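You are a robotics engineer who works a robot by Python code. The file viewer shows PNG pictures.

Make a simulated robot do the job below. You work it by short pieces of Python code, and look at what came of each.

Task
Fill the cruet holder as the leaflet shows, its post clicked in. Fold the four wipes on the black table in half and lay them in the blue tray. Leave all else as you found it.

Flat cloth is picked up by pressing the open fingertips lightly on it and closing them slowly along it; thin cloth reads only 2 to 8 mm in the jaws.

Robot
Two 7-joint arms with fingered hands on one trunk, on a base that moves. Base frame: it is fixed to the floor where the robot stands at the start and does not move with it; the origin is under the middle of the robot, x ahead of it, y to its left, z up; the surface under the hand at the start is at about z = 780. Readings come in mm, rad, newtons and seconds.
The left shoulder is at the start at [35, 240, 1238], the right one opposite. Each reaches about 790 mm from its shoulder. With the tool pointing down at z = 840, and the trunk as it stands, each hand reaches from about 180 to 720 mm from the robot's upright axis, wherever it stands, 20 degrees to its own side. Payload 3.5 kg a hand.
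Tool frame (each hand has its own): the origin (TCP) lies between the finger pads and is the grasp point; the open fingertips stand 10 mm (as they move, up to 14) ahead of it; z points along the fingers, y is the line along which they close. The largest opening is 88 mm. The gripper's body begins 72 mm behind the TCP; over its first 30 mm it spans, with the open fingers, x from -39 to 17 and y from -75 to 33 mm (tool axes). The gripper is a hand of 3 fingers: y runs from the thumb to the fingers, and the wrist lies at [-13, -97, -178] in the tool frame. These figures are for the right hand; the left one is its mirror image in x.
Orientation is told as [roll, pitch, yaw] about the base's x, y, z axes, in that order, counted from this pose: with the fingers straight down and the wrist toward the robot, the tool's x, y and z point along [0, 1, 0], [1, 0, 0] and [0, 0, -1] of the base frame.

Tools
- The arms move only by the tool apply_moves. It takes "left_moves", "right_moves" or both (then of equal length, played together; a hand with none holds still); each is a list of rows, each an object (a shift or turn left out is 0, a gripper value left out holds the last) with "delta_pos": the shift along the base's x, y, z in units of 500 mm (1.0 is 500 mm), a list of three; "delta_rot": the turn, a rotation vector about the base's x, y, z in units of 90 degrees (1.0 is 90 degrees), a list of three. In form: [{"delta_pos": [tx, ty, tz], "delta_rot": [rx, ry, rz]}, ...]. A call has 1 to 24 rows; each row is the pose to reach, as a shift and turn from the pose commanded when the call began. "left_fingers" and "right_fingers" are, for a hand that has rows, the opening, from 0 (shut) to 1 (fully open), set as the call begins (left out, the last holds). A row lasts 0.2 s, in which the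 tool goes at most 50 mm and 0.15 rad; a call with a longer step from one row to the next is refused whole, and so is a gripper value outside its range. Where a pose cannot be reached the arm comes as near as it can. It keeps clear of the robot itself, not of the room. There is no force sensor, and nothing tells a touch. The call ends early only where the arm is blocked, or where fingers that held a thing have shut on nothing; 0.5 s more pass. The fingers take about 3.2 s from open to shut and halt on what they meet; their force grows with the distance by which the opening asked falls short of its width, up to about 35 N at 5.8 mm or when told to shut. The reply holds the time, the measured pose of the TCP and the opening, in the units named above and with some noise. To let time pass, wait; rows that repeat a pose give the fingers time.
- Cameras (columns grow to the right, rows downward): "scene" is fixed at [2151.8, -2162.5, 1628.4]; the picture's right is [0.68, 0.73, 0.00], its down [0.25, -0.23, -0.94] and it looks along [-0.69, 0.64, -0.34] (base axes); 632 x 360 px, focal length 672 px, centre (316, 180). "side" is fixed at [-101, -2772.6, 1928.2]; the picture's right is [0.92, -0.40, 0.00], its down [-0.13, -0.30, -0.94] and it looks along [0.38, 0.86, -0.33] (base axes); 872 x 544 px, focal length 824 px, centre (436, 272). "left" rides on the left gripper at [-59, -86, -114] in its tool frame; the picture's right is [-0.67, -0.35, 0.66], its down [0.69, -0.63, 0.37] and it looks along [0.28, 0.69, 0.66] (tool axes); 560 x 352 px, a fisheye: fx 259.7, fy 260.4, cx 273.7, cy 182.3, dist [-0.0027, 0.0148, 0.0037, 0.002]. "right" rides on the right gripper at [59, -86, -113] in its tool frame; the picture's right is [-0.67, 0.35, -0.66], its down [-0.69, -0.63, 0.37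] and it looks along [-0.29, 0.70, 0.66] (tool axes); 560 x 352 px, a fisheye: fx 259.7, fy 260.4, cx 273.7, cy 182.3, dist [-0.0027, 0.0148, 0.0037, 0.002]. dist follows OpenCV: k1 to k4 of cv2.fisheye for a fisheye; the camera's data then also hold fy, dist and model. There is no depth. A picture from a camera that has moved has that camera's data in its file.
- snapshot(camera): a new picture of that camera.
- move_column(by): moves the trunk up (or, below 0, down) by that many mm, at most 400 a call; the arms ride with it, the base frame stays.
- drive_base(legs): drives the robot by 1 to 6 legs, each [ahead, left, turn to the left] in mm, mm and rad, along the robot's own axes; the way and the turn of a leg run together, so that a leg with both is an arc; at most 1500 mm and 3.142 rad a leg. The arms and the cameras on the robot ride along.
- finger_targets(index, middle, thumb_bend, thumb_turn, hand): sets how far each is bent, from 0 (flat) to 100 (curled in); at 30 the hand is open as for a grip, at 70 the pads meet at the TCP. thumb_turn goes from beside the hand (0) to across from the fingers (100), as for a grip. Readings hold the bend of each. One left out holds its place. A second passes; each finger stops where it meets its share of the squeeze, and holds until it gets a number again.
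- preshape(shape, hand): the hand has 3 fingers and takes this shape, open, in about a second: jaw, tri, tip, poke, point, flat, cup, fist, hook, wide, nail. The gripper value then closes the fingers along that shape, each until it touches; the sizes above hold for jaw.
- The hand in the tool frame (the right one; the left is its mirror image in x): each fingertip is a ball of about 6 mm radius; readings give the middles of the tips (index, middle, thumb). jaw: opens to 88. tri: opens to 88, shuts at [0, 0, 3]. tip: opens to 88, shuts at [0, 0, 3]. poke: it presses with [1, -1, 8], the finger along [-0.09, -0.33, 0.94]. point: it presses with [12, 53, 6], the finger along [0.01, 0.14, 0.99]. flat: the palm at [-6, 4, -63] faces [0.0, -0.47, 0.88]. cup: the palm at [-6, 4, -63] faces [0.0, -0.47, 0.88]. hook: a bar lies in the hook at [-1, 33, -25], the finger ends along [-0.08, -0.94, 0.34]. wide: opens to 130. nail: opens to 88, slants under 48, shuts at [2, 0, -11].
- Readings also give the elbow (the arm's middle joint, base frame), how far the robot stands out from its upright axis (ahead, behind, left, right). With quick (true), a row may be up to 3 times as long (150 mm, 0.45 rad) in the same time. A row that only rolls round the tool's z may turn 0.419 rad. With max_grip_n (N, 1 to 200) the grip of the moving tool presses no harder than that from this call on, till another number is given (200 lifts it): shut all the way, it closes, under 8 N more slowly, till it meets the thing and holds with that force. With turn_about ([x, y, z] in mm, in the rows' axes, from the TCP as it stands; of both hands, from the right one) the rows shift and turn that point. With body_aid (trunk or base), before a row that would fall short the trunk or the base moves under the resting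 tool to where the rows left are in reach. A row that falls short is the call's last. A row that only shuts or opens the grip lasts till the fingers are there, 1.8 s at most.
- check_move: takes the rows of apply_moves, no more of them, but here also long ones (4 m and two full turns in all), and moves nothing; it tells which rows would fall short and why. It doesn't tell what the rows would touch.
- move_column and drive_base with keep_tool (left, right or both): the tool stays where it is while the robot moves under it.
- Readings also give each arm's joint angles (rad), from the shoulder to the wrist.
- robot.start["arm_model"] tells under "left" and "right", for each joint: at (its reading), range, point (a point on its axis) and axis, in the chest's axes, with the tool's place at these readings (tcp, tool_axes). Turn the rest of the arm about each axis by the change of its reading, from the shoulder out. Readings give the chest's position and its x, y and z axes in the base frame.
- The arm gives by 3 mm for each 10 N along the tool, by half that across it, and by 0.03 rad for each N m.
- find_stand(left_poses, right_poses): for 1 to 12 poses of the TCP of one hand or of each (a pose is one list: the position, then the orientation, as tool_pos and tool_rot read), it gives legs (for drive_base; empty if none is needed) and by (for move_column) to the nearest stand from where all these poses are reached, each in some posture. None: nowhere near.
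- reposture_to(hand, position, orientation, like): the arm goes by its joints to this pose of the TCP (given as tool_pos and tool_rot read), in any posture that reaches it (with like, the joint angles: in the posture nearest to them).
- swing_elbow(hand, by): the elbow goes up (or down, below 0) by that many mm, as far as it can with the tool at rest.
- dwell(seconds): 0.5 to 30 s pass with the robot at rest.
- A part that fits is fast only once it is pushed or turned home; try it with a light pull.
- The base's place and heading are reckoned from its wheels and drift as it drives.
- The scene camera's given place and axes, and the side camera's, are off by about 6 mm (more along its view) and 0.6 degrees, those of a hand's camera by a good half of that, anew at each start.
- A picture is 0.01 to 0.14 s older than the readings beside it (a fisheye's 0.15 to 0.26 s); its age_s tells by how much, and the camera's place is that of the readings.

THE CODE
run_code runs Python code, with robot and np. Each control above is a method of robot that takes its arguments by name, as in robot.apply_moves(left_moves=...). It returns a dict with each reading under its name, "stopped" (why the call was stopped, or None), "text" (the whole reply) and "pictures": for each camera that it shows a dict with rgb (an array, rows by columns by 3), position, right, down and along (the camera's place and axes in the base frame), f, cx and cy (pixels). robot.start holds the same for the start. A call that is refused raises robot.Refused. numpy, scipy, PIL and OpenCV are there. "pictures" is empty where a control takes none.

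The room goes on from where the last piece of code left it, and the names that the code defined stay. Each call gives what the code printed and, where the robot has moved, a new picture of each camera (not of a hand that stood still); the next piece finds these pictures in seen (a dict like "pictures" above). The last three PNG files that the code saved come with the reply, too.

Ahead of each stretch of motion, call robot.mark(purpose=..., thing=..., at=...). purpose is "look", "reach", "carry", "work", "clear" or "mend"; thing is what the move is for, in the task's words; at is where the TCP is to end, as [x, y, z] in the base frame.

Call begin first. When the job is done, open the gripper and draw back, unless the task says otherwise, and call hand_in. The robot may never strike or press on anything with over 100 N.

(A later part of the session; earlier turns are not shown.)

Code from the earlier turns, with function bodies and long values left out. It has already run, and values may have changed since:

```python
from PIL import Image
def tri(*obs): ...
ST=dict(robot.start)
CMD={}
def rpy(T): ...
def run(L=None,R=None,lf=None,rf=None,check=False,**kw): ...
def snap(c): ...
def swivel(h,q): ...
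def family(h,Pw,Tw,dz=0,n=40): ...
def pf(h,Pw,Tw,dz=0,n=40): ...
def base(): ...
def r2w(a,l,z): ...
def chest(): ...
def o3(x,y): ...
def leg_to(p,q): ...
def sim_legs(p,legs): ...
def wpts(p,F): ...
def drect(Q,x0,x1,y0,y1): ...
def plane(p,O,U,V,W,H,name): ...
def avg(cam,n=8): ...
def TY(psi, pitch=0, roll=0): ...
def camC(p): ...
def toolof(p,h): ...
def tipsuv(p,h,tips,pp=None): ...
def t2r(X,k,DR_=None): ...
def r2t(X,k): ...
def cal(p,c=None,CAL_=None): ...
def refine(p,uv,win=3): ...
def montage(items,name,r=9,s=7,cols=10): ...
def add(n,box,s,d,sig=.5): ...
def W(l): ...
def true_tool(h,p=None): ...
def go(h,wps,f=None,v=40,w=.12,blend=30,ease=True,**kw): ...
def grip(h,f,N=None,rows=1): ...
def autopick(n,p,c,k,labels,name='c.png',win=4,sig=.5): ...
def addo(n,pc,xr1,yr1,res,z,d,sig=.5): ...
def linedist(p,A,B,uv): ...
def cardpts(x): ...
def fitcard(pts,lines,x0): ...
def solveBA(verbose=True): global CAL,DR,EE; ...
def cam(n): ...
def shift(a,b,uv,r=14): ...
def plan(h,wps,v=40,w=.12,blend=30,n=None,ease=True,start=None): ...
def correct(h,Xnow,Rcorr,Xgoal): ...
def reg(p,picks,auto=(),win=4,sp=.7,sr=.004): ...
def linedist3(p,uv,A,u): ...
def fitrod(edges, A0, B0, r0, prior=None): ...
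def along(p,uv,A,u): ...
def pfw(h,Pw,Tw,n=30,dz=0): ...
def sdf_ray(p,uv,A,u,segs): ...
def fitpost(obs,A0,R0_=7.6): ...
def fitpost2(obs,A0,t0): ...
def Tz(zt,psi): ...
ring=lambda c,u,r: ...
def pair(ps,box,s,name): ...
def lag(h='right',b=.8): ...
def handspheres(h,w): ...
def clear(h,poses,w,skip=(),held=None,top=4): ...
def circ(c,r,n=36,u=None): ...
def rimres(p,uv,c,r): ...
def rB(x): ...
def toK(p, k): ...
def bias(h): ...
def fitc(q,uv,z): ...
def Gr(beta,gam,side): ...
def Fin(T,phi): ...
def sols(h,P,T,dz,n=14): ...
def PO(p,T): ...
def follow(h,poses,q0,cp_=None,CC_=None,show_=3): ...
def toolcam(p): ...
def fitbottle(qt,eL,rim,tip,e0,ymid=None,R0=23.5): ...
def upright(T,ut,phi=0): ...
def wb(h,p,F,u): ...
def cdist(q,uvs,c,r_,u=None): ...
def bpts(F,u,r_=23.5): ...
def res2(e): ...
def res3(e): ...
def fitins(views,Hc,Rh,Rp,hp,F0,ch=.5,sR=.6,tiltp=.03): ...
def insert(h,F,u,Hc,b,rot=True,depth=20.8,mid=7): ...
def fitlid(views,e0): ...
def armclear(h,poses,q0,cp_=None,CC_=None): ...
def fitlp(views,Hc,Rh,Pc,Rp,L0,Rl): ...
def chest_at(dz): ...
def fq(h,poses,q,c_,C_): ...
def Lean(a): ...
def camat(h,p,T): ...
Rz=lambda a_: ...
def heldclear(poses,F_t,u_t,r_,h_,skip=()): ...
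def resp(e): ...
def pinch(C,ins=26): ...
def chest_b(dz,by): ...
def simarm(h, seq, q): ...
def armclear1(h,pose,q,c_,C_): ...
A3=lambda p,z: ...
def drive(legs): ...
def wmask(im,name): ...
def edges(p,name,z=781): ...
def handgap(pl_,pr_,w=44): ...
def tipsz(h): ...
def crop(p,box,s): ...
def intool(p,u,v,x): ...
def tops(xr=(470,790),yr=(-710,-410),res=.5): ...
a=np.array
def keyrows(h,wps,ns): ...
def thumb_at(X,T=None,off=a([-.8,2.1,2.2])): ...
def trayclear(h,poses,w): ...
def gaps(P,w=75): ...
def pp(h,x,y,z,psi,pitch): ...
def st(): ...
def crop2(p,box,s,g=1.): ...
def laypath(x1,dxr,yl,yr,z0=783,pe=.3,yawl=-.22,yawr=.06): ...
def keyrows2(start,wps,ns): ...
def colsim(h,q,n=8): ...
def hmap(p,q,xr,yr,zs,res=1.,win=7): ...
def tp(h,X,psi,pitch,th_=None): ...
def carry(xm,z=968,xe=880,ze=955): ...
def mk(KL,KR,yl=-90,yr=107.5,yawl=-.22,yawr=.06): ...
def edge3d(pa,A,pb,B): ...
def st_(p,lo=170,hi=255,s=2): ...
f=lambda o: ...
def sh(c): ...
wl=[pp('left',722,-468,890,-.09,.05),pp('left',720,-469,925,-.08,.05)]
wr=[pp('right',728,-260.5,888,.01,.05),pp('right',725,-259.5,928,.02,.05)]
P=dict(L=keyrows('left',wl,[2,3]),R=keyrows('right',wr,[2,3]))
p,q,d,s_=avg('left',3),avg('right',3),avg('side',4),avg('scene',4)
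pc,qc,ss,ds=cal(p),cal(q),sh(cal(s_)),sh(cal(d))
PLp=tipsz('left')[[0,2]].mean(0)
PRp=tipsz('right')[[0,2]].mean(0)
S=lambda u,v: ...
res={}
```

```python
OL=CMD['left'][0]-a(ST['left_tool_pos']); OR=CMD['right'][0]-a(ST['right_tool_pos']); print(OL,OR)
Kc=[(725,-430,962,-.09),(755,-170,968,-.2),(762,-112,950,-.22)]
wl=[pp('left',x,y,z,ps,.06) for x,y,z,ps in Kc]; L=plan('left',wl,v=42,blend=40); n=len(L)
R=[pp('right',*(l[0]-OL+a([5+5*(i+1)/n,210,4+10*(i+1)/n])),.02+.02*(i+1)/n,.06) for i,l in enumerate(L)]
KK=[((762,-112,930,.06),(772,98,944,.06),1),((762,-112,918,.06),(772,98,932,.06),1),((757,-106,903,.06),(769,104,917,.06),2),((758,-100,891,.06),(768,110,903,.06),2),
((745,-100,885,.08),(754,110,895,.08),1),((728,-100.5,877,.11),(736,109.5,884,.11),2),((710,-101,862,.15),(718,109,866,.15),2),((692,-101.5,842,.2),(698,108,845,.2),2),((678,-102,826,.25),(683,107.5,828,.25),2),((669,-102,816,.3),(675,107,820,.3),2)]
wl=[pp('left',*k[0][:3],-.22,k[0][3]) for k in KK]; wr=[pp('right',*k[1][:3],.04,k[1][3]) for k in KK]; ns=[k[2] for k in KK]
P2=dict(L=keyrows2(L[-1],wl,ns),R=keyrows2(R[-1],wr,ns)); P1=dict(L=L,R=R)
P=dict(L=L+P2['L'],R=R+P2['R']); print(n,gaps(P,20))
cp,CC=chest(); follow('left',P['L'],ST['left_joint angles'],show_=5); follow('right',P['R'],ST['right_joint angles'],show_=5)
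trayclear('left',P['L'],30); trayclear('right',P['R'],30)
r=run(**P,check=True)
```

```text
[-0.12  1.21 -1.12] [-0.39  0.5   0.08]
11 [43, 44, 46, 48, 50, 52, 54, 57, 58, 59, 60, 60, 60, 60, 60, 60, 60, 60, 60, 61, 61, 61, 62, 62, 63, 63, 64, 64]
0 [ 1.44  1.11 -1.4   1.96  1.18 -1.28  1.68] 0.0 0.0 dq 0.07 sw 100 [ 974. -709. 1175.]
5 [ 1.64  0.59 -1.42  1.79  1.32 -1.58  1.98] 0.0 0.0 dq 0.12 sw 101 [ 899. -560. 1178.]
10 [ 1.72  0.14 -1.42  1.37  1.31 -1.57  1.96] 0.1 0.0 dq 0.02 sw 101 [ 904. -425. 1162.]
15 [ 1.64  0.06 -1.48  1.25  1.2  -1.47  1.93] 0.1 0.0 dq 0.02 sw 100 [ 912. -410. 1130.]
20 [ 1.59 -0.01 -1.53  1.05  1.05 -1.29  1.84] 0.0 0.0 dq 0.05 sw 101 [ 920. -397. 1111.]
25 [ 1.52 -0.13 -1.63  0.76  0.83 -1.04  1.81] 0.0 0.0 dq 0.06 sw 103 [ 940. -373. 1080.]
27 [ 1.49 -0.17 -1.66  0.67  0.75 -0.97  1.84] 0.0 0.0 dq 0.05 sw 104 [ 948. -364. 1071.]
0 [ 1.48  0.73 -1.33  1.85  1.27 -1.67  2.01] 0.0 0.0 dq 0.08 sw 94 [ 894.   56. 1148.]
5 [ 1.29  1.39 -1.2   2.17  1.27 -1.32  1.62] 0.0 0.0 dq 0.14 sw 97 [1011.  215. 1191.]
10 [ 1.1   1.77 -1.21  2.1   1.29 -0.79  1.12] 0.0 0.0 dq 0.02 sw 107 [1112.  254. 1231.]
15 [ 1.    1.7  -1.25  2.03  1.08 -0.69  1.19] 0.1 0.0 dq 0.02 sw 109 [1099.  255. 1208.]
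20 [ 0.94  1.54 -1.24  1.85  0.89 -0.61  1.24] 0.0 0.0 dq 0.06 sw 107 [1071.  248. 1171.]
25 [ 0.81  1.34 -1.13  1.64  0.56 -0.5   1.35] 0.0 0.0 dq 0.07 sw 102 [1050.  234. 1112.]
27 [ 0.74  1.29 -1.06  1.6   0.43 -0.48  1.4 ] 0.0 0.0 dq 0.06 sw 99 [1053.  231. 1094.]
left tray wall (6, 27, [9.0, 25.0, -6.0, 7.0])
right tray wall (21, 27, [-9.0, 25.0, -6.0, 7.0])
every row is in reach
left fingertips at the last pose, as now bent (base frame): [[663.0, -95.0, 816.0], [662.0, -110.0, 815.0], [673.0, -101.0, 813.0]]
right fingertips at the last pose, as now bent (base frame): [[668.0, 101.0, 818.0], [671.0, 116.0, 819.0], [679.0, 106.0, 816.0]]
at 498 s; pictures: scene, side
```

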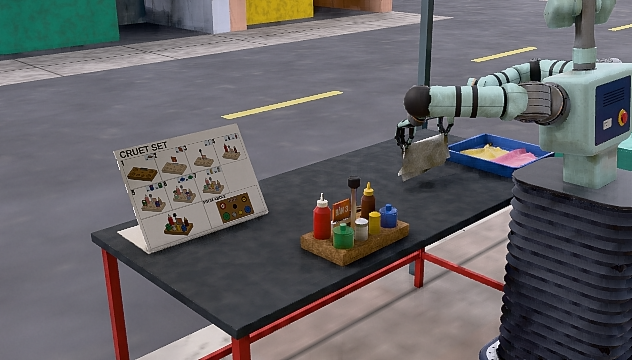

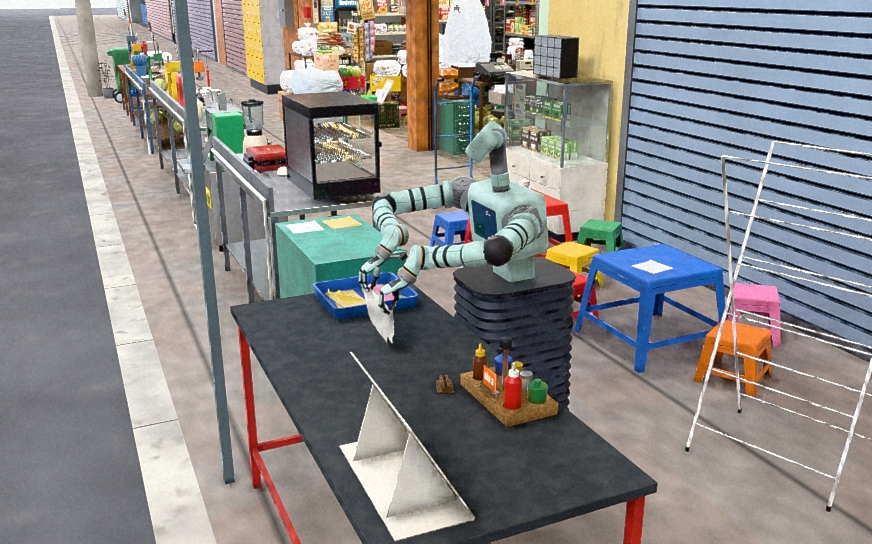

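```python
robot.mark(purpose='carry',thing='white wipe',at=[675.,107.,820.])
run(L=P1['L']+P2['L'][:1],R=P1['R']+P2['R'][:1]); st()
p,q,d,s_=avg('left',3),avg('right',3),avg('side',4),avg('scene',4)
Image.fromarray(np.concatenate([crop2(p,(0,0,560,352),2,.7),crop2(q,(0,0,560,352),2,.7)],0)).save('raw.png')
Image.fromarray(np.concatenate([crop2(d,(325,240,405,320),8),crop2(s_,(460,100,540,180),8,.7)],1)).save('ds.png')
```

```text
left [760.2, -111.8, 930.1] pitch 0.065 w 0.0 lag 0.1 tips z [928.4 929.1 928.6] [[-5.0, 6.2, 2.1], [8.5, 3.3, 1.2], [-1.0, -5.0, 1.2]]
right [771.1, 97.9, 943.3] pitch 0.059 w 0.0 lag -0.7 tips z [941.  942.6 940.9] [[4.6, 7.3, 2.8], [-8.9, 3.2, 0.9], [1.5, -5.0, 2.1]]
at 503 s; pictures: scene, right, left, side, raw.png, ds.png
```

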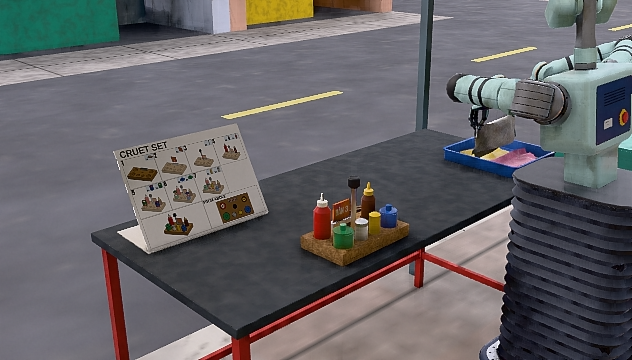

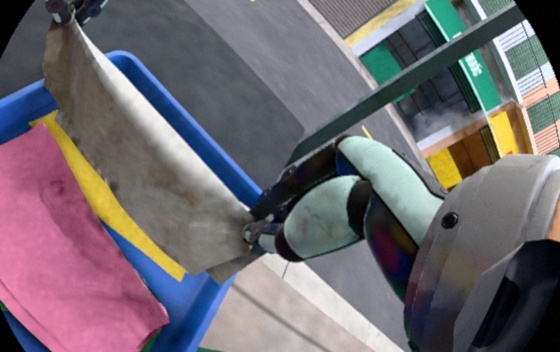

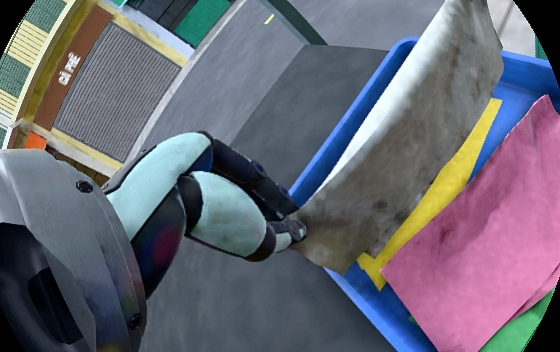

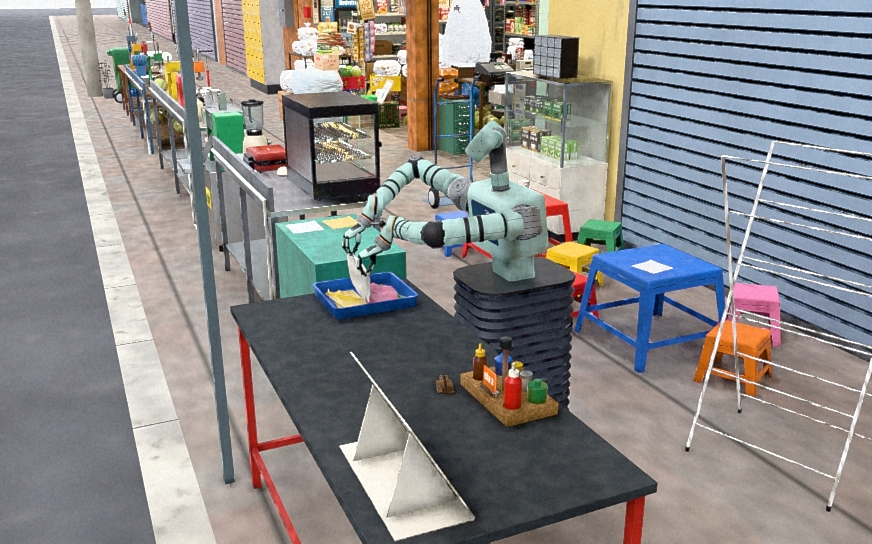

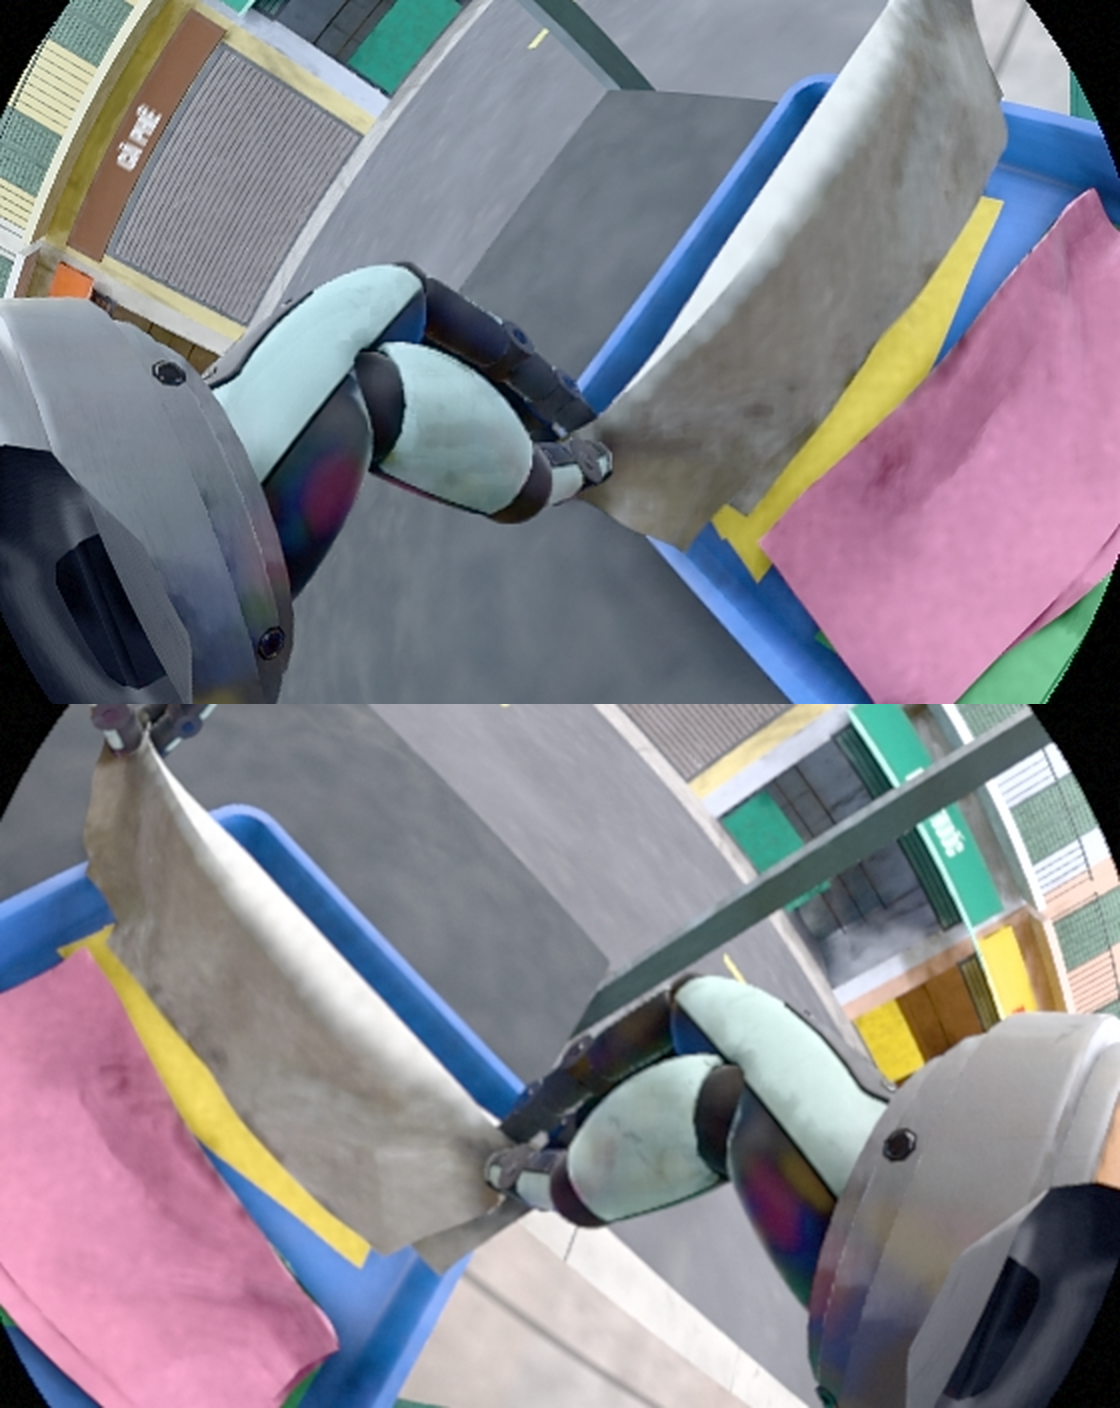

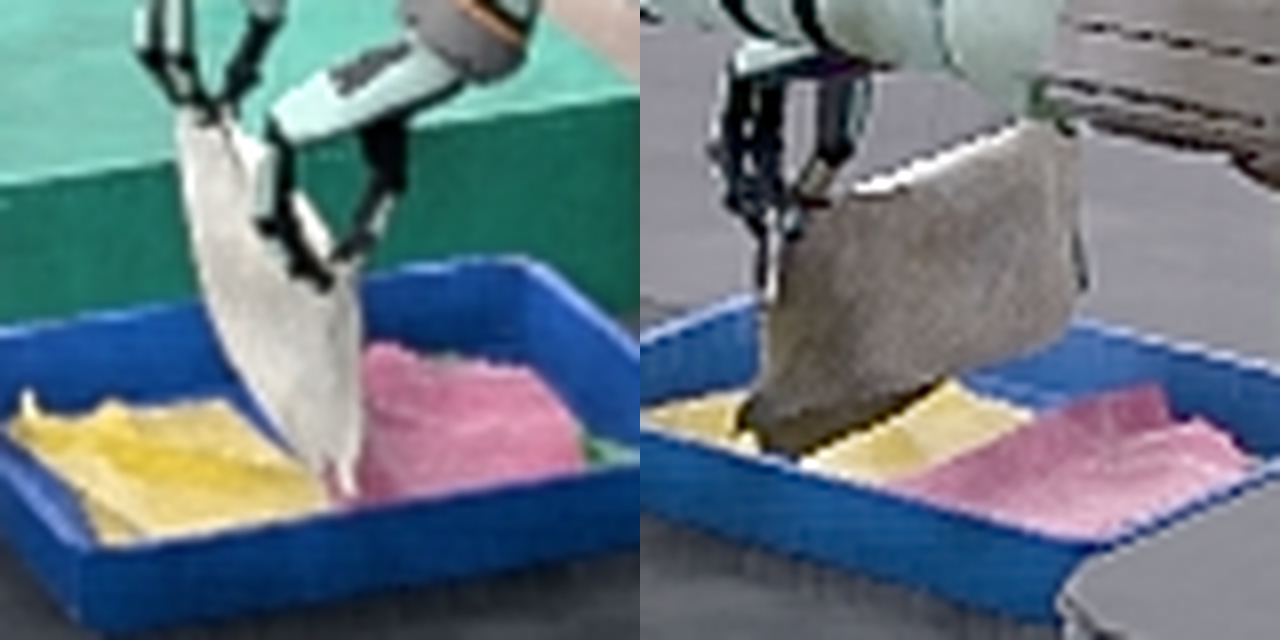

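```python
run(L=P2['L'][1:6],R=P2['R'][1:6]); st()
p,q=tops((620,880),(-180,200),0.6)
d,s_=avg('side',4),avg('scene',4)
Image.fromarray(np.concatenate([crop2(p,(0,0,560,352),2,.7),crop2(q,(0,0,560,352),2,.7)],0)).save('raw.png')
Image.fromarray(np.concatenate([crop2(d,(325,240,405,320),8),crop2(s_,(460,100,540,180),8,.7)],1)).save('ds.png')
```

```text
left [756.6, -99.6, 890.8] pitch 0.065 w 0.0 lag -0.2 tips z [889.1 889.8 889.3] [[-5.0, 6.2, 2.1], [8.5, 3.3, 1.2], [-1.0, -5.0, 1.2]]
right [767.1, 109.7, 902.3] pitch 0.059 w 0.0 lag -0.7 tips z [900.  901.6 899.9] [[4.6, 7.3, 2.8], [-8.9, 3.2, 0.9], [1.5, -5.0, 2.1]]
at 504 s; pictures: scene, right, left, side, h.png, raw.png, ds.png
```

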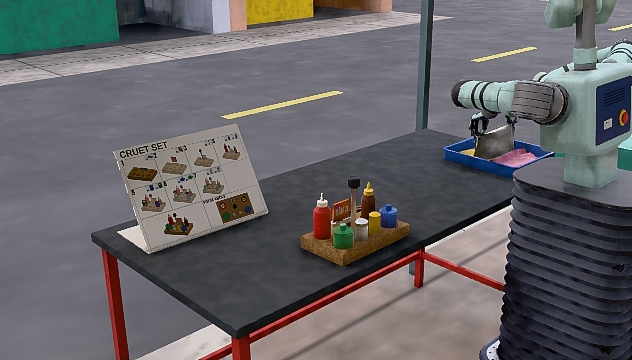

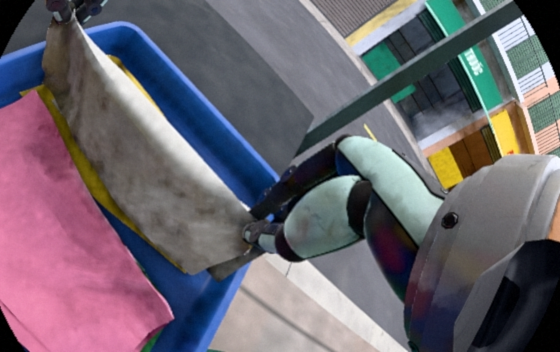

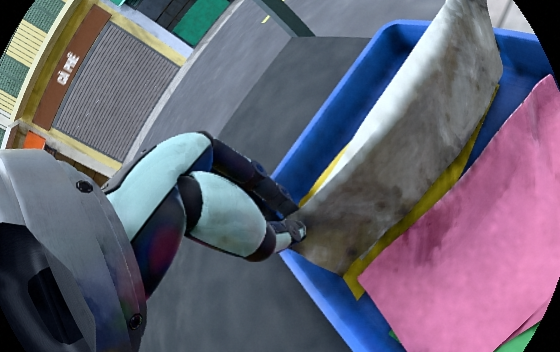

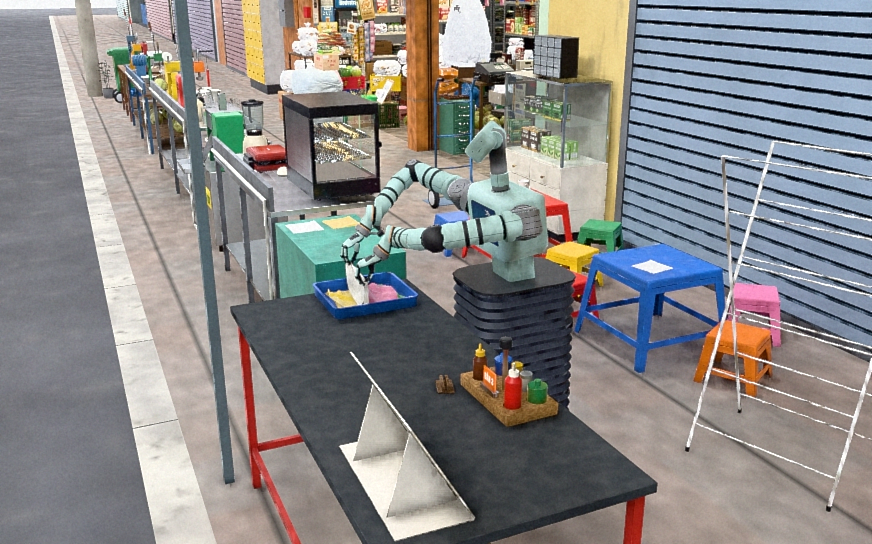

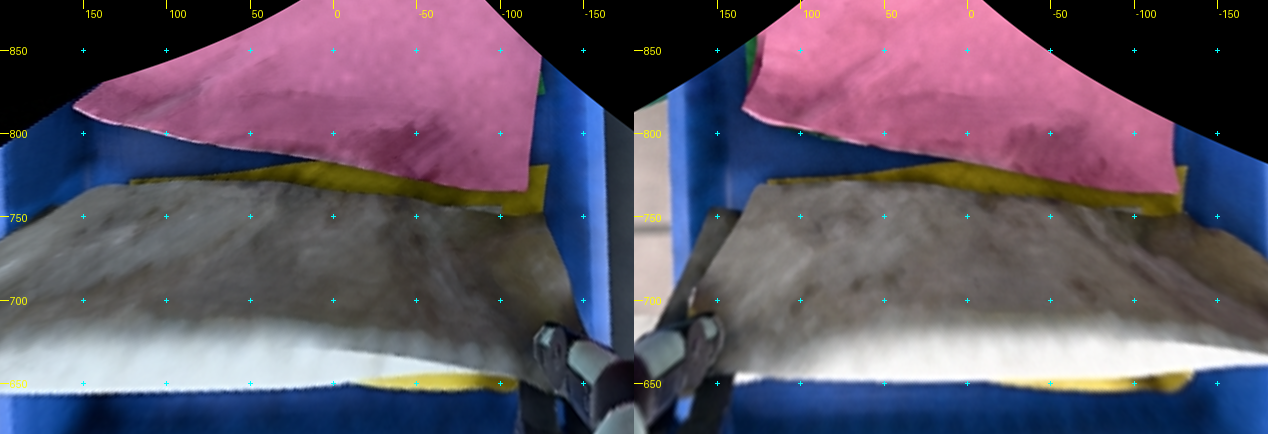

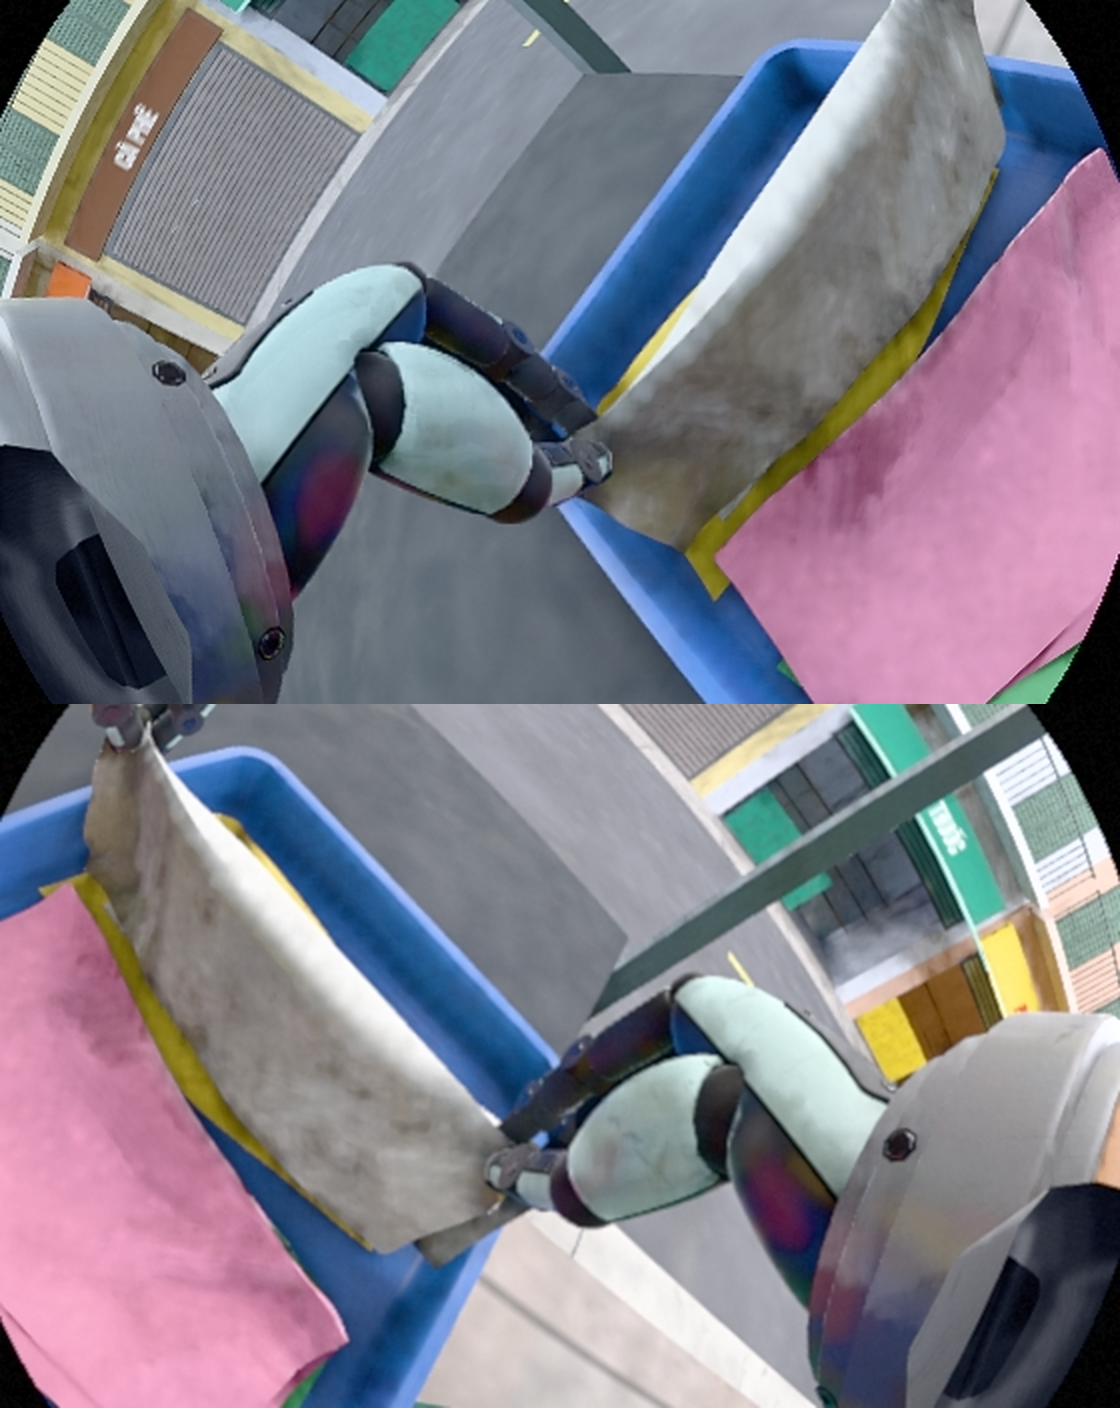

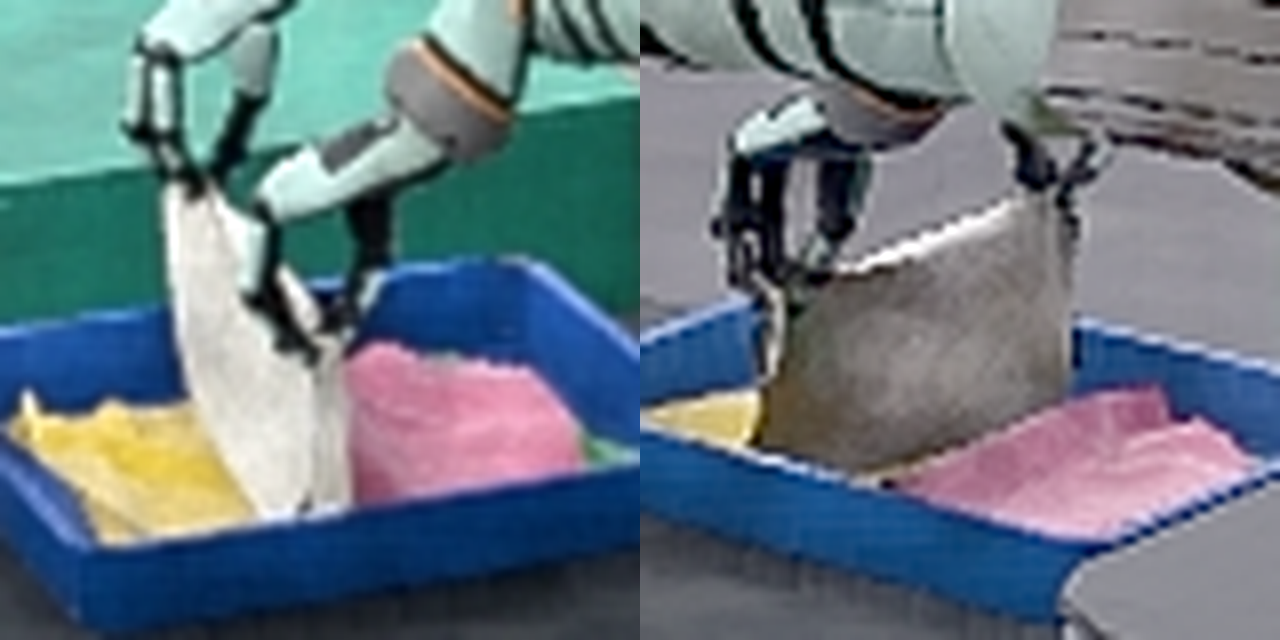

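```python
KK=[((747,-99,885,.08),(757,111,894,.08),1),((730,-99,877,.11),(738,110.5,882,.11),2),((711,-100,862,.15),(719,109.5,865,.15),2),((692,-100.5,845,.2),(699,108.5,847,.2),2)]
wl=[pp('left',*k[0][:3],-.22,k[0][3]) for k in KK]; wr=[pp('right',*k[1][:3],.04,k[1][3]) for k in KK]; ns=[k[2] for k in KK]
P=dict(L=keyrows('left',wl,ns),R=keyrows('right',wr,ns))
run(**P); st()
p,q=tops((600,860),(-180,200),0.6)
d,s_=avg('side',4),avg('scene',4)
Image.fromarray(np.concatenate([crop2(p,(0,0,560,352),2,.7),crop2(q,(0,0,560,352),2,.7)],0)).save('raw.png')
Image.fromarray(np.concatenate([crop2(d,(315,245,395,325),8),crop2(s_,(445,105,525,185),8,.7)],1)).save('ds.png')
```

```text
left [691.1, -100.3, 845.1] pitch 0.204 w 0.0 lag 0.1 tips z [844.3 844.6 842.9] [[-5.0, 6.2, 2.1], [8.5, 3.3, 1.2], [-1.0, -5.0, 1.2]]
right [698.8, 108.2, 847.1] pitch 0.201 w 0.0 lag 0.1 tips z [845.8 846.8 844. ] [[4.6, 7.3, 2.8], [-8.9, 3.2, 0.9], [1.5, -5.0, 2.1]]
at 506 s; pictures: scene, right, left, side, h.png, raw.png, ds.png
```

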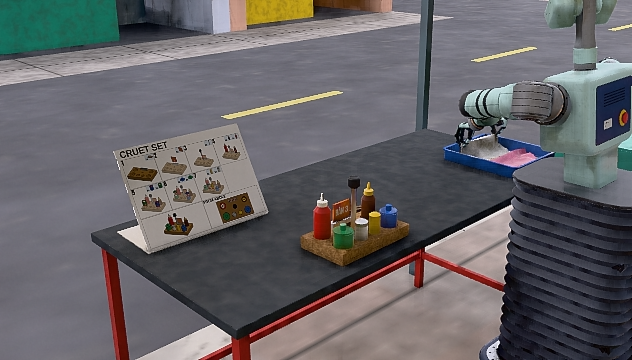

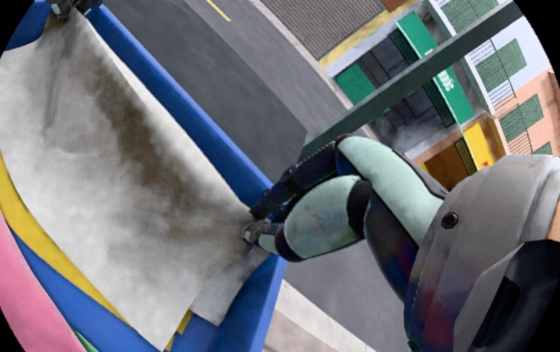

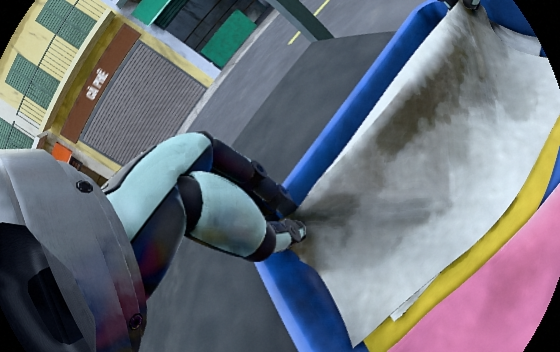

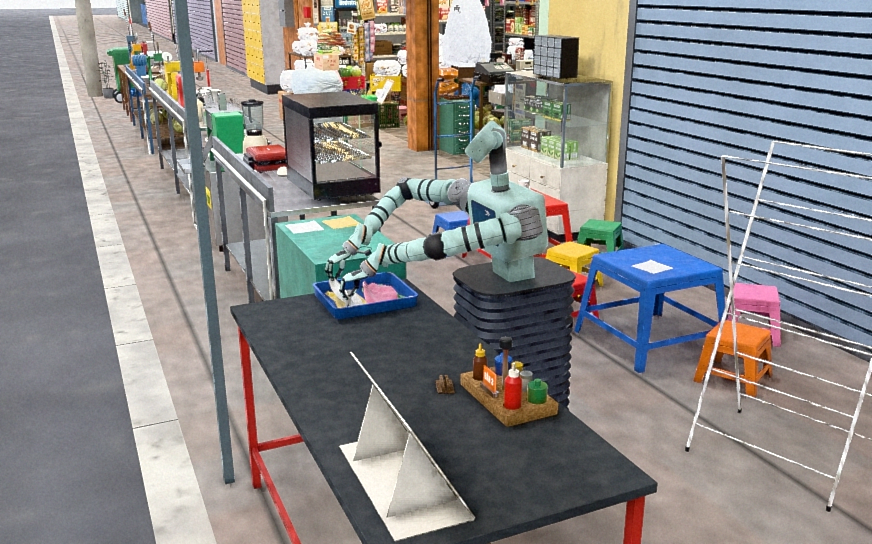

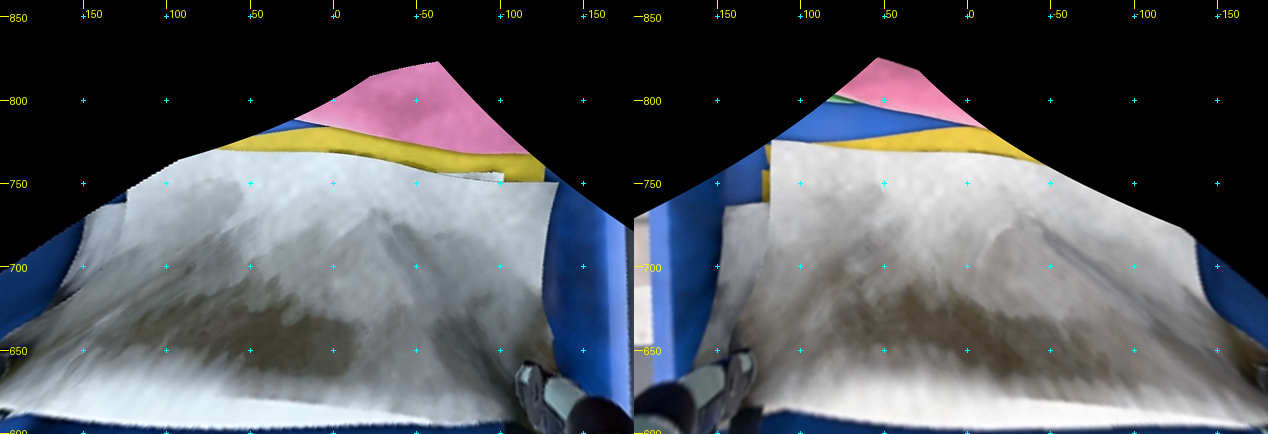

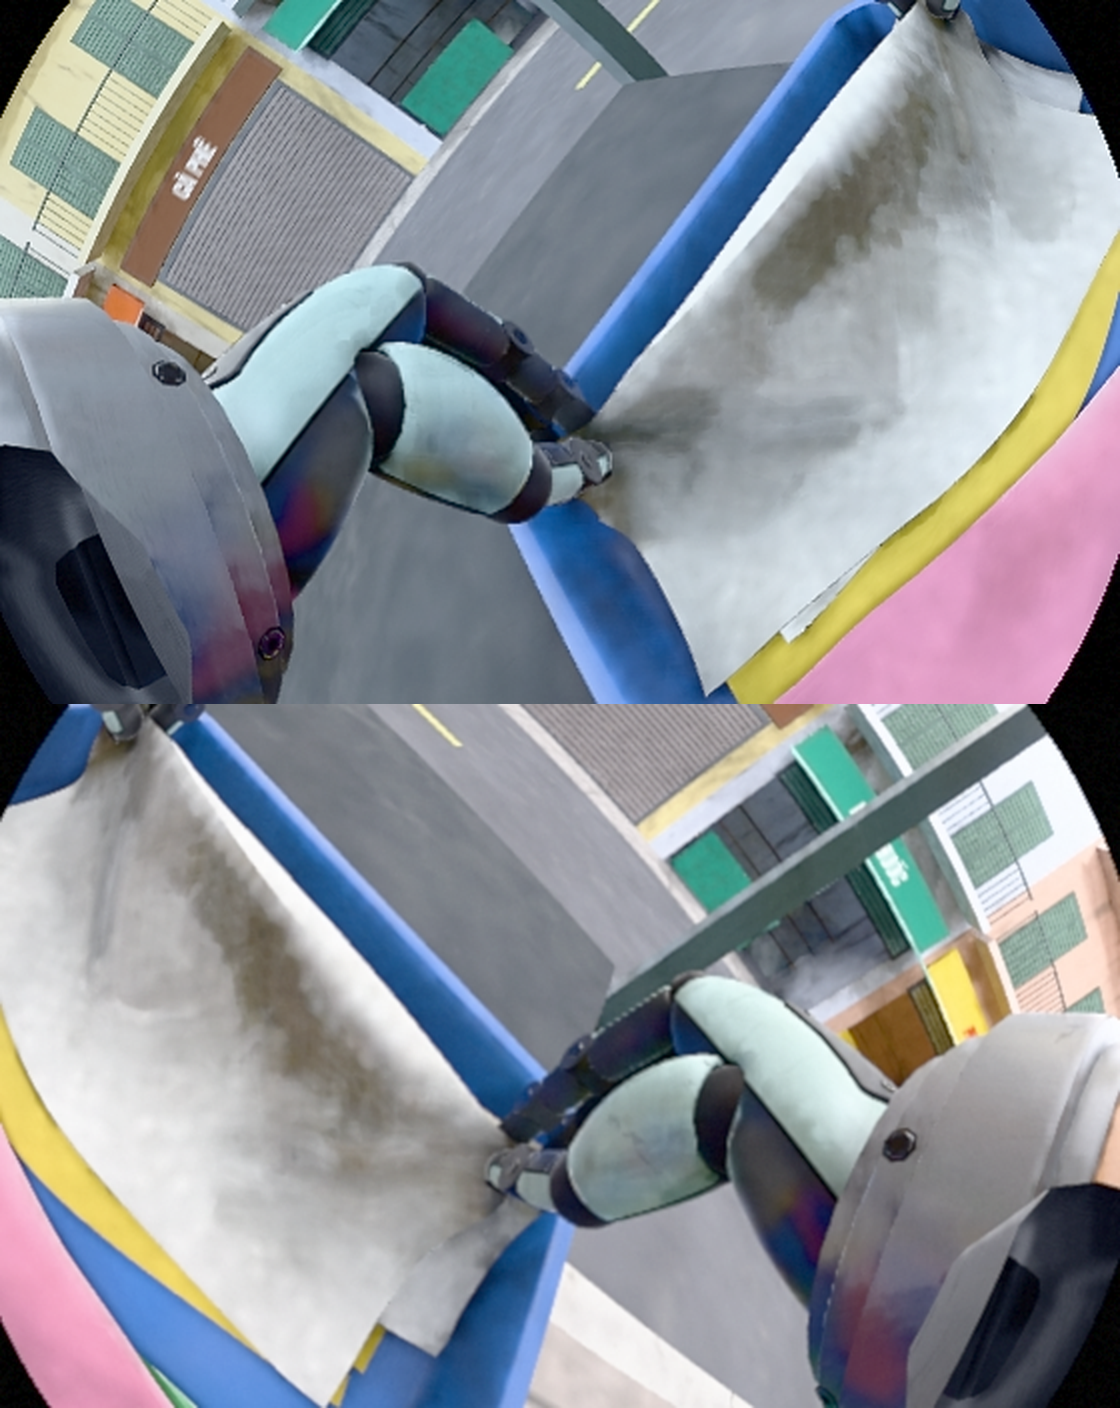

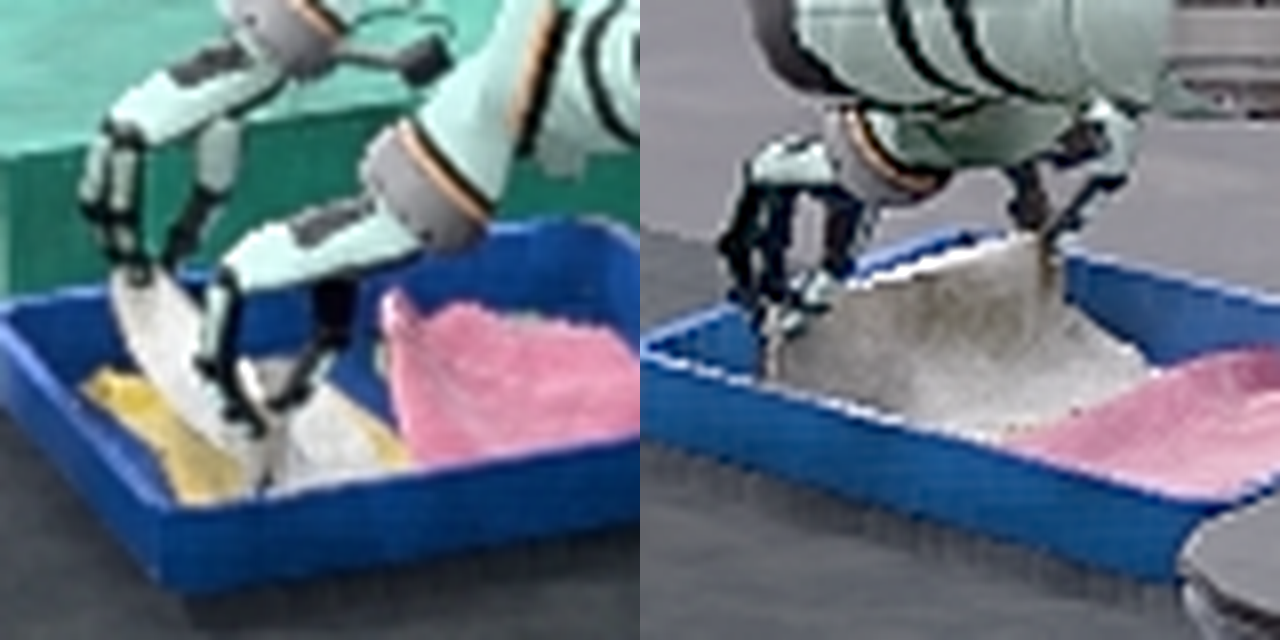

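```python
Kc=[(730,-101,900,-.22,.12),(740,-104,966,-.22,.08),(725,-300,968,-.14,.05),(705,-470,955,-.08,.05),(705,-470,925,-.08,.05)]
wl=[pp('left',x,y,z,ps,pt) for x,y,z,ps,pt in Kc]; L=plan('left',wl,v=40,blend=25); n=len(L)
pt=np.interp(np.arange(n),[0,3,6,n-1],[.18,.09,.06,.05])
R=[pp('right',*(l[0]-OL+a([7-7*(i+1)/n,209.5,2+10*(i+1)/n])),.04-.02*(i+1)/n,pt[i]) for i,l in enumerate(L)]
P=dict(L=L,R=R); print(n,gaps(P,20)); print([np.round(l[0]).tolist() for l in L])
r=run(**P,check=True)
if r['text'].startswith('every row'):
    robot.mark(purpose='mend',thing='white wipe',at=[float(v) for v in L[-1][0]])
    run(**P); st()
    p,q,d,s_=avg('left',3),avg('right',3),avg('side',4),avg('scene',4)
    Image.fromarray(np.concatenate([crop2(d,(345,280,425,360),8),crop2(s_,(390,115,470,195),8,.7)],1)).save('ds.png')
```

```text
15 [61, 60, 59, 58, 56, 53, 52, 50, 48, 46, 45, 43, 42, 42, 42]
[[705.0, -99.0, 863.0], [726.0, -100.0, 897.0], [735.0, -101.0, 935.0], [738.0, -120.0, 964.0], [736.0, -160.0, 965.0], [733.0, -199.0, 966.0], [730.0, -238.0, 966.0], [727.0, -277.0, 967.0], [723.0, -316.0, 966.0], [718.0, -355.0, 963.0], [714.0, -393.0, 960.0], [709.0, -432.0, 957.0], [705.0, -468.0, 947.0], [705.0, -469.0, 928.0], [705.0, -469.0, 924.0]]
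every row is in reach
left fingertips at the last pose, as now bent (base frame): [[698.0, -464.0, 923.0], [700.0, -478.0, 923.0], [709.0, -469.0, 924.0]]
right fingertips at the last pose, as now bent (base frame): [[698.0, -266.0, 934.0], [702.0, -252.0, 935.0], [710.0, -261.0, 934.0]]
left [704.0, -469.3, 925.1] pitch 0.054 w 0.0 lag 0.1 tips z [923.3 924.1 923.6] [[-5.0, 6.2, 2.1], [8.5, 3.3, 1.2], [-1.0, -5.0, 1.2]]
right [704.8, -260.3, 936.1] pitch 0.051 w 0.0 lag -0.9 tips z [933.7 935.3 933.8] [[4.6, 7.3, 2.8], [-8.9, 3.2, 0.9], [1.5, -5.0, 2.1]]
at 511 s; pictures: scene, right, left, side, ds.png
```

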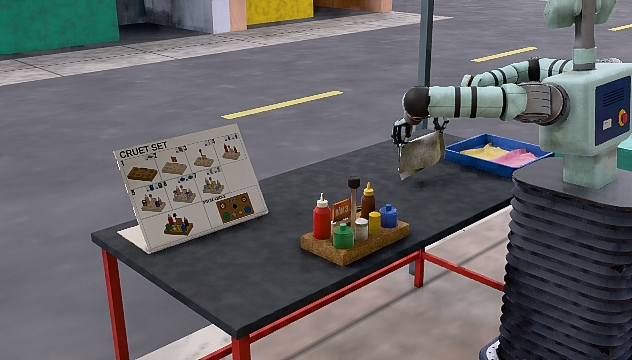

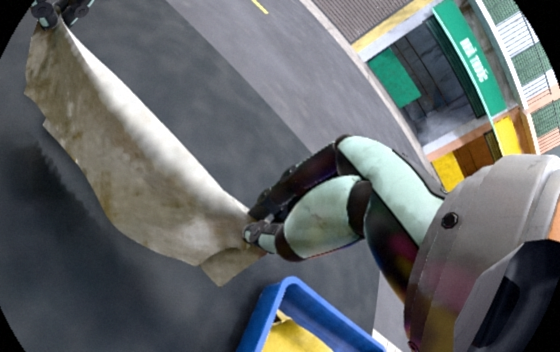

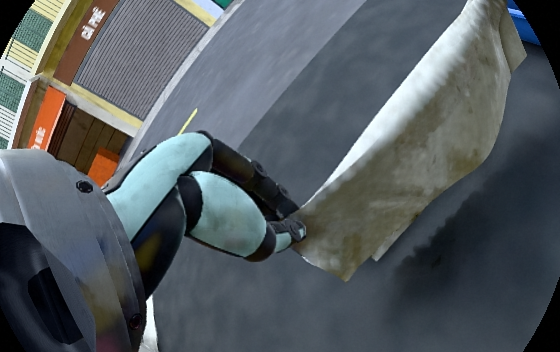

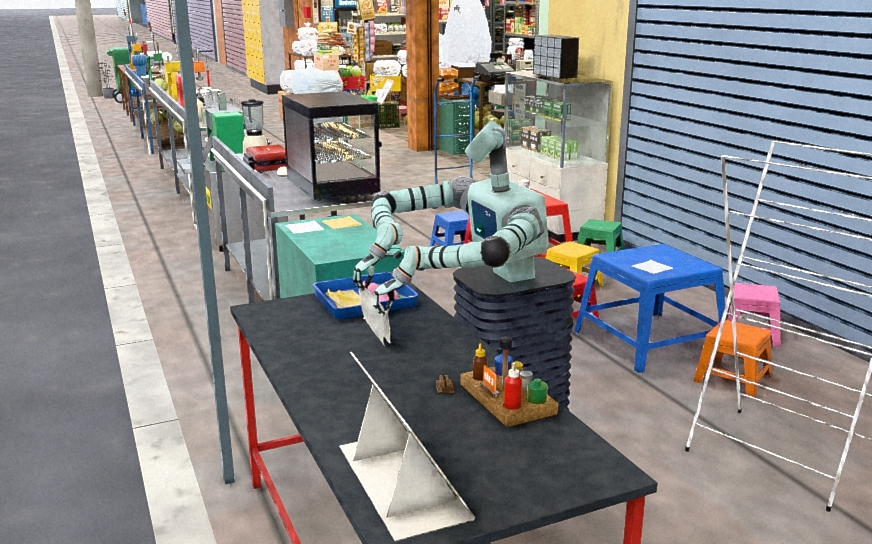

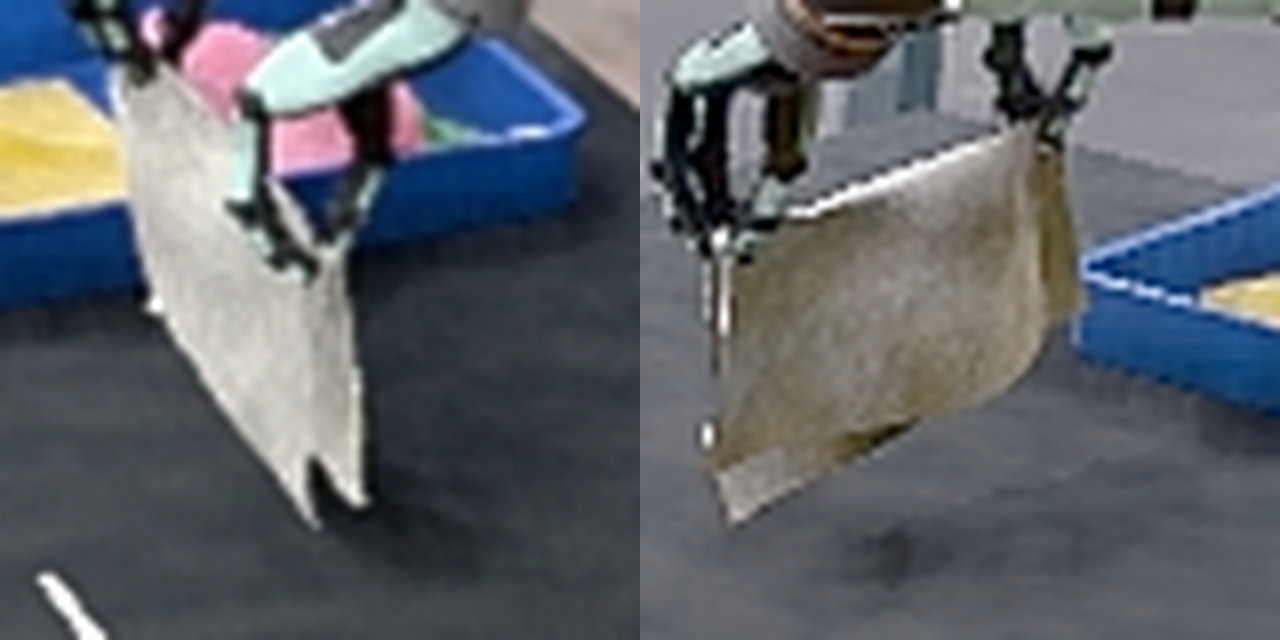

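```python
def two(KK,yl=-469.5,yr=-260.5,pt=.05):
    wl=[pp('left',k[0],yl,k[1],-.08,pt) for k in KK]; wr=[pp('right',k[2],yr,k[3],.02,pt) for k in KK]; ns=[k[4] for k in KK]
    return dict(L=keyrows('left',wl,ns),R=keyrows('right',wr,ns))
P=two([(710,907,710,920,1),(730,897,730,911,2),(756,890,756,903,2)])
robot.mark(purpose='mend',thing='white wipe',at=[745.,-469.,830.])
run(**P); st()
p,q=tops((600,920),(-520,-200),0.5)
d,s_=avg('side',4),avg('scene',4)
Image.fromarray(np.concatenate([crop2(d,(350,285,430,365),8),crop2(s_,(390,120,470,200),8,.7)],1)).save('ds.png')
```

```text
left [755.9, -468.8, 889.8] pitch 0.054 w 0.0 lag -0.2 tips z [888.  888.8 888.3] [[-5.0, 6.2, 2.1], [8.5, 3.3, 1.2], [-1.0, -5.0, 1.2]]
right [756.4, -259.8, 902.3] pitch 0.047 w 0.0 lag -0.7 tips z [899.8 901.6 900. ] [[4.6, 7.3, 2.8], [-8.9, 3.2, 0.9], [1.5, -5.0, 2.1]]
at 513 s; pictures: scene, right, left, side, h.png, ds.png
```

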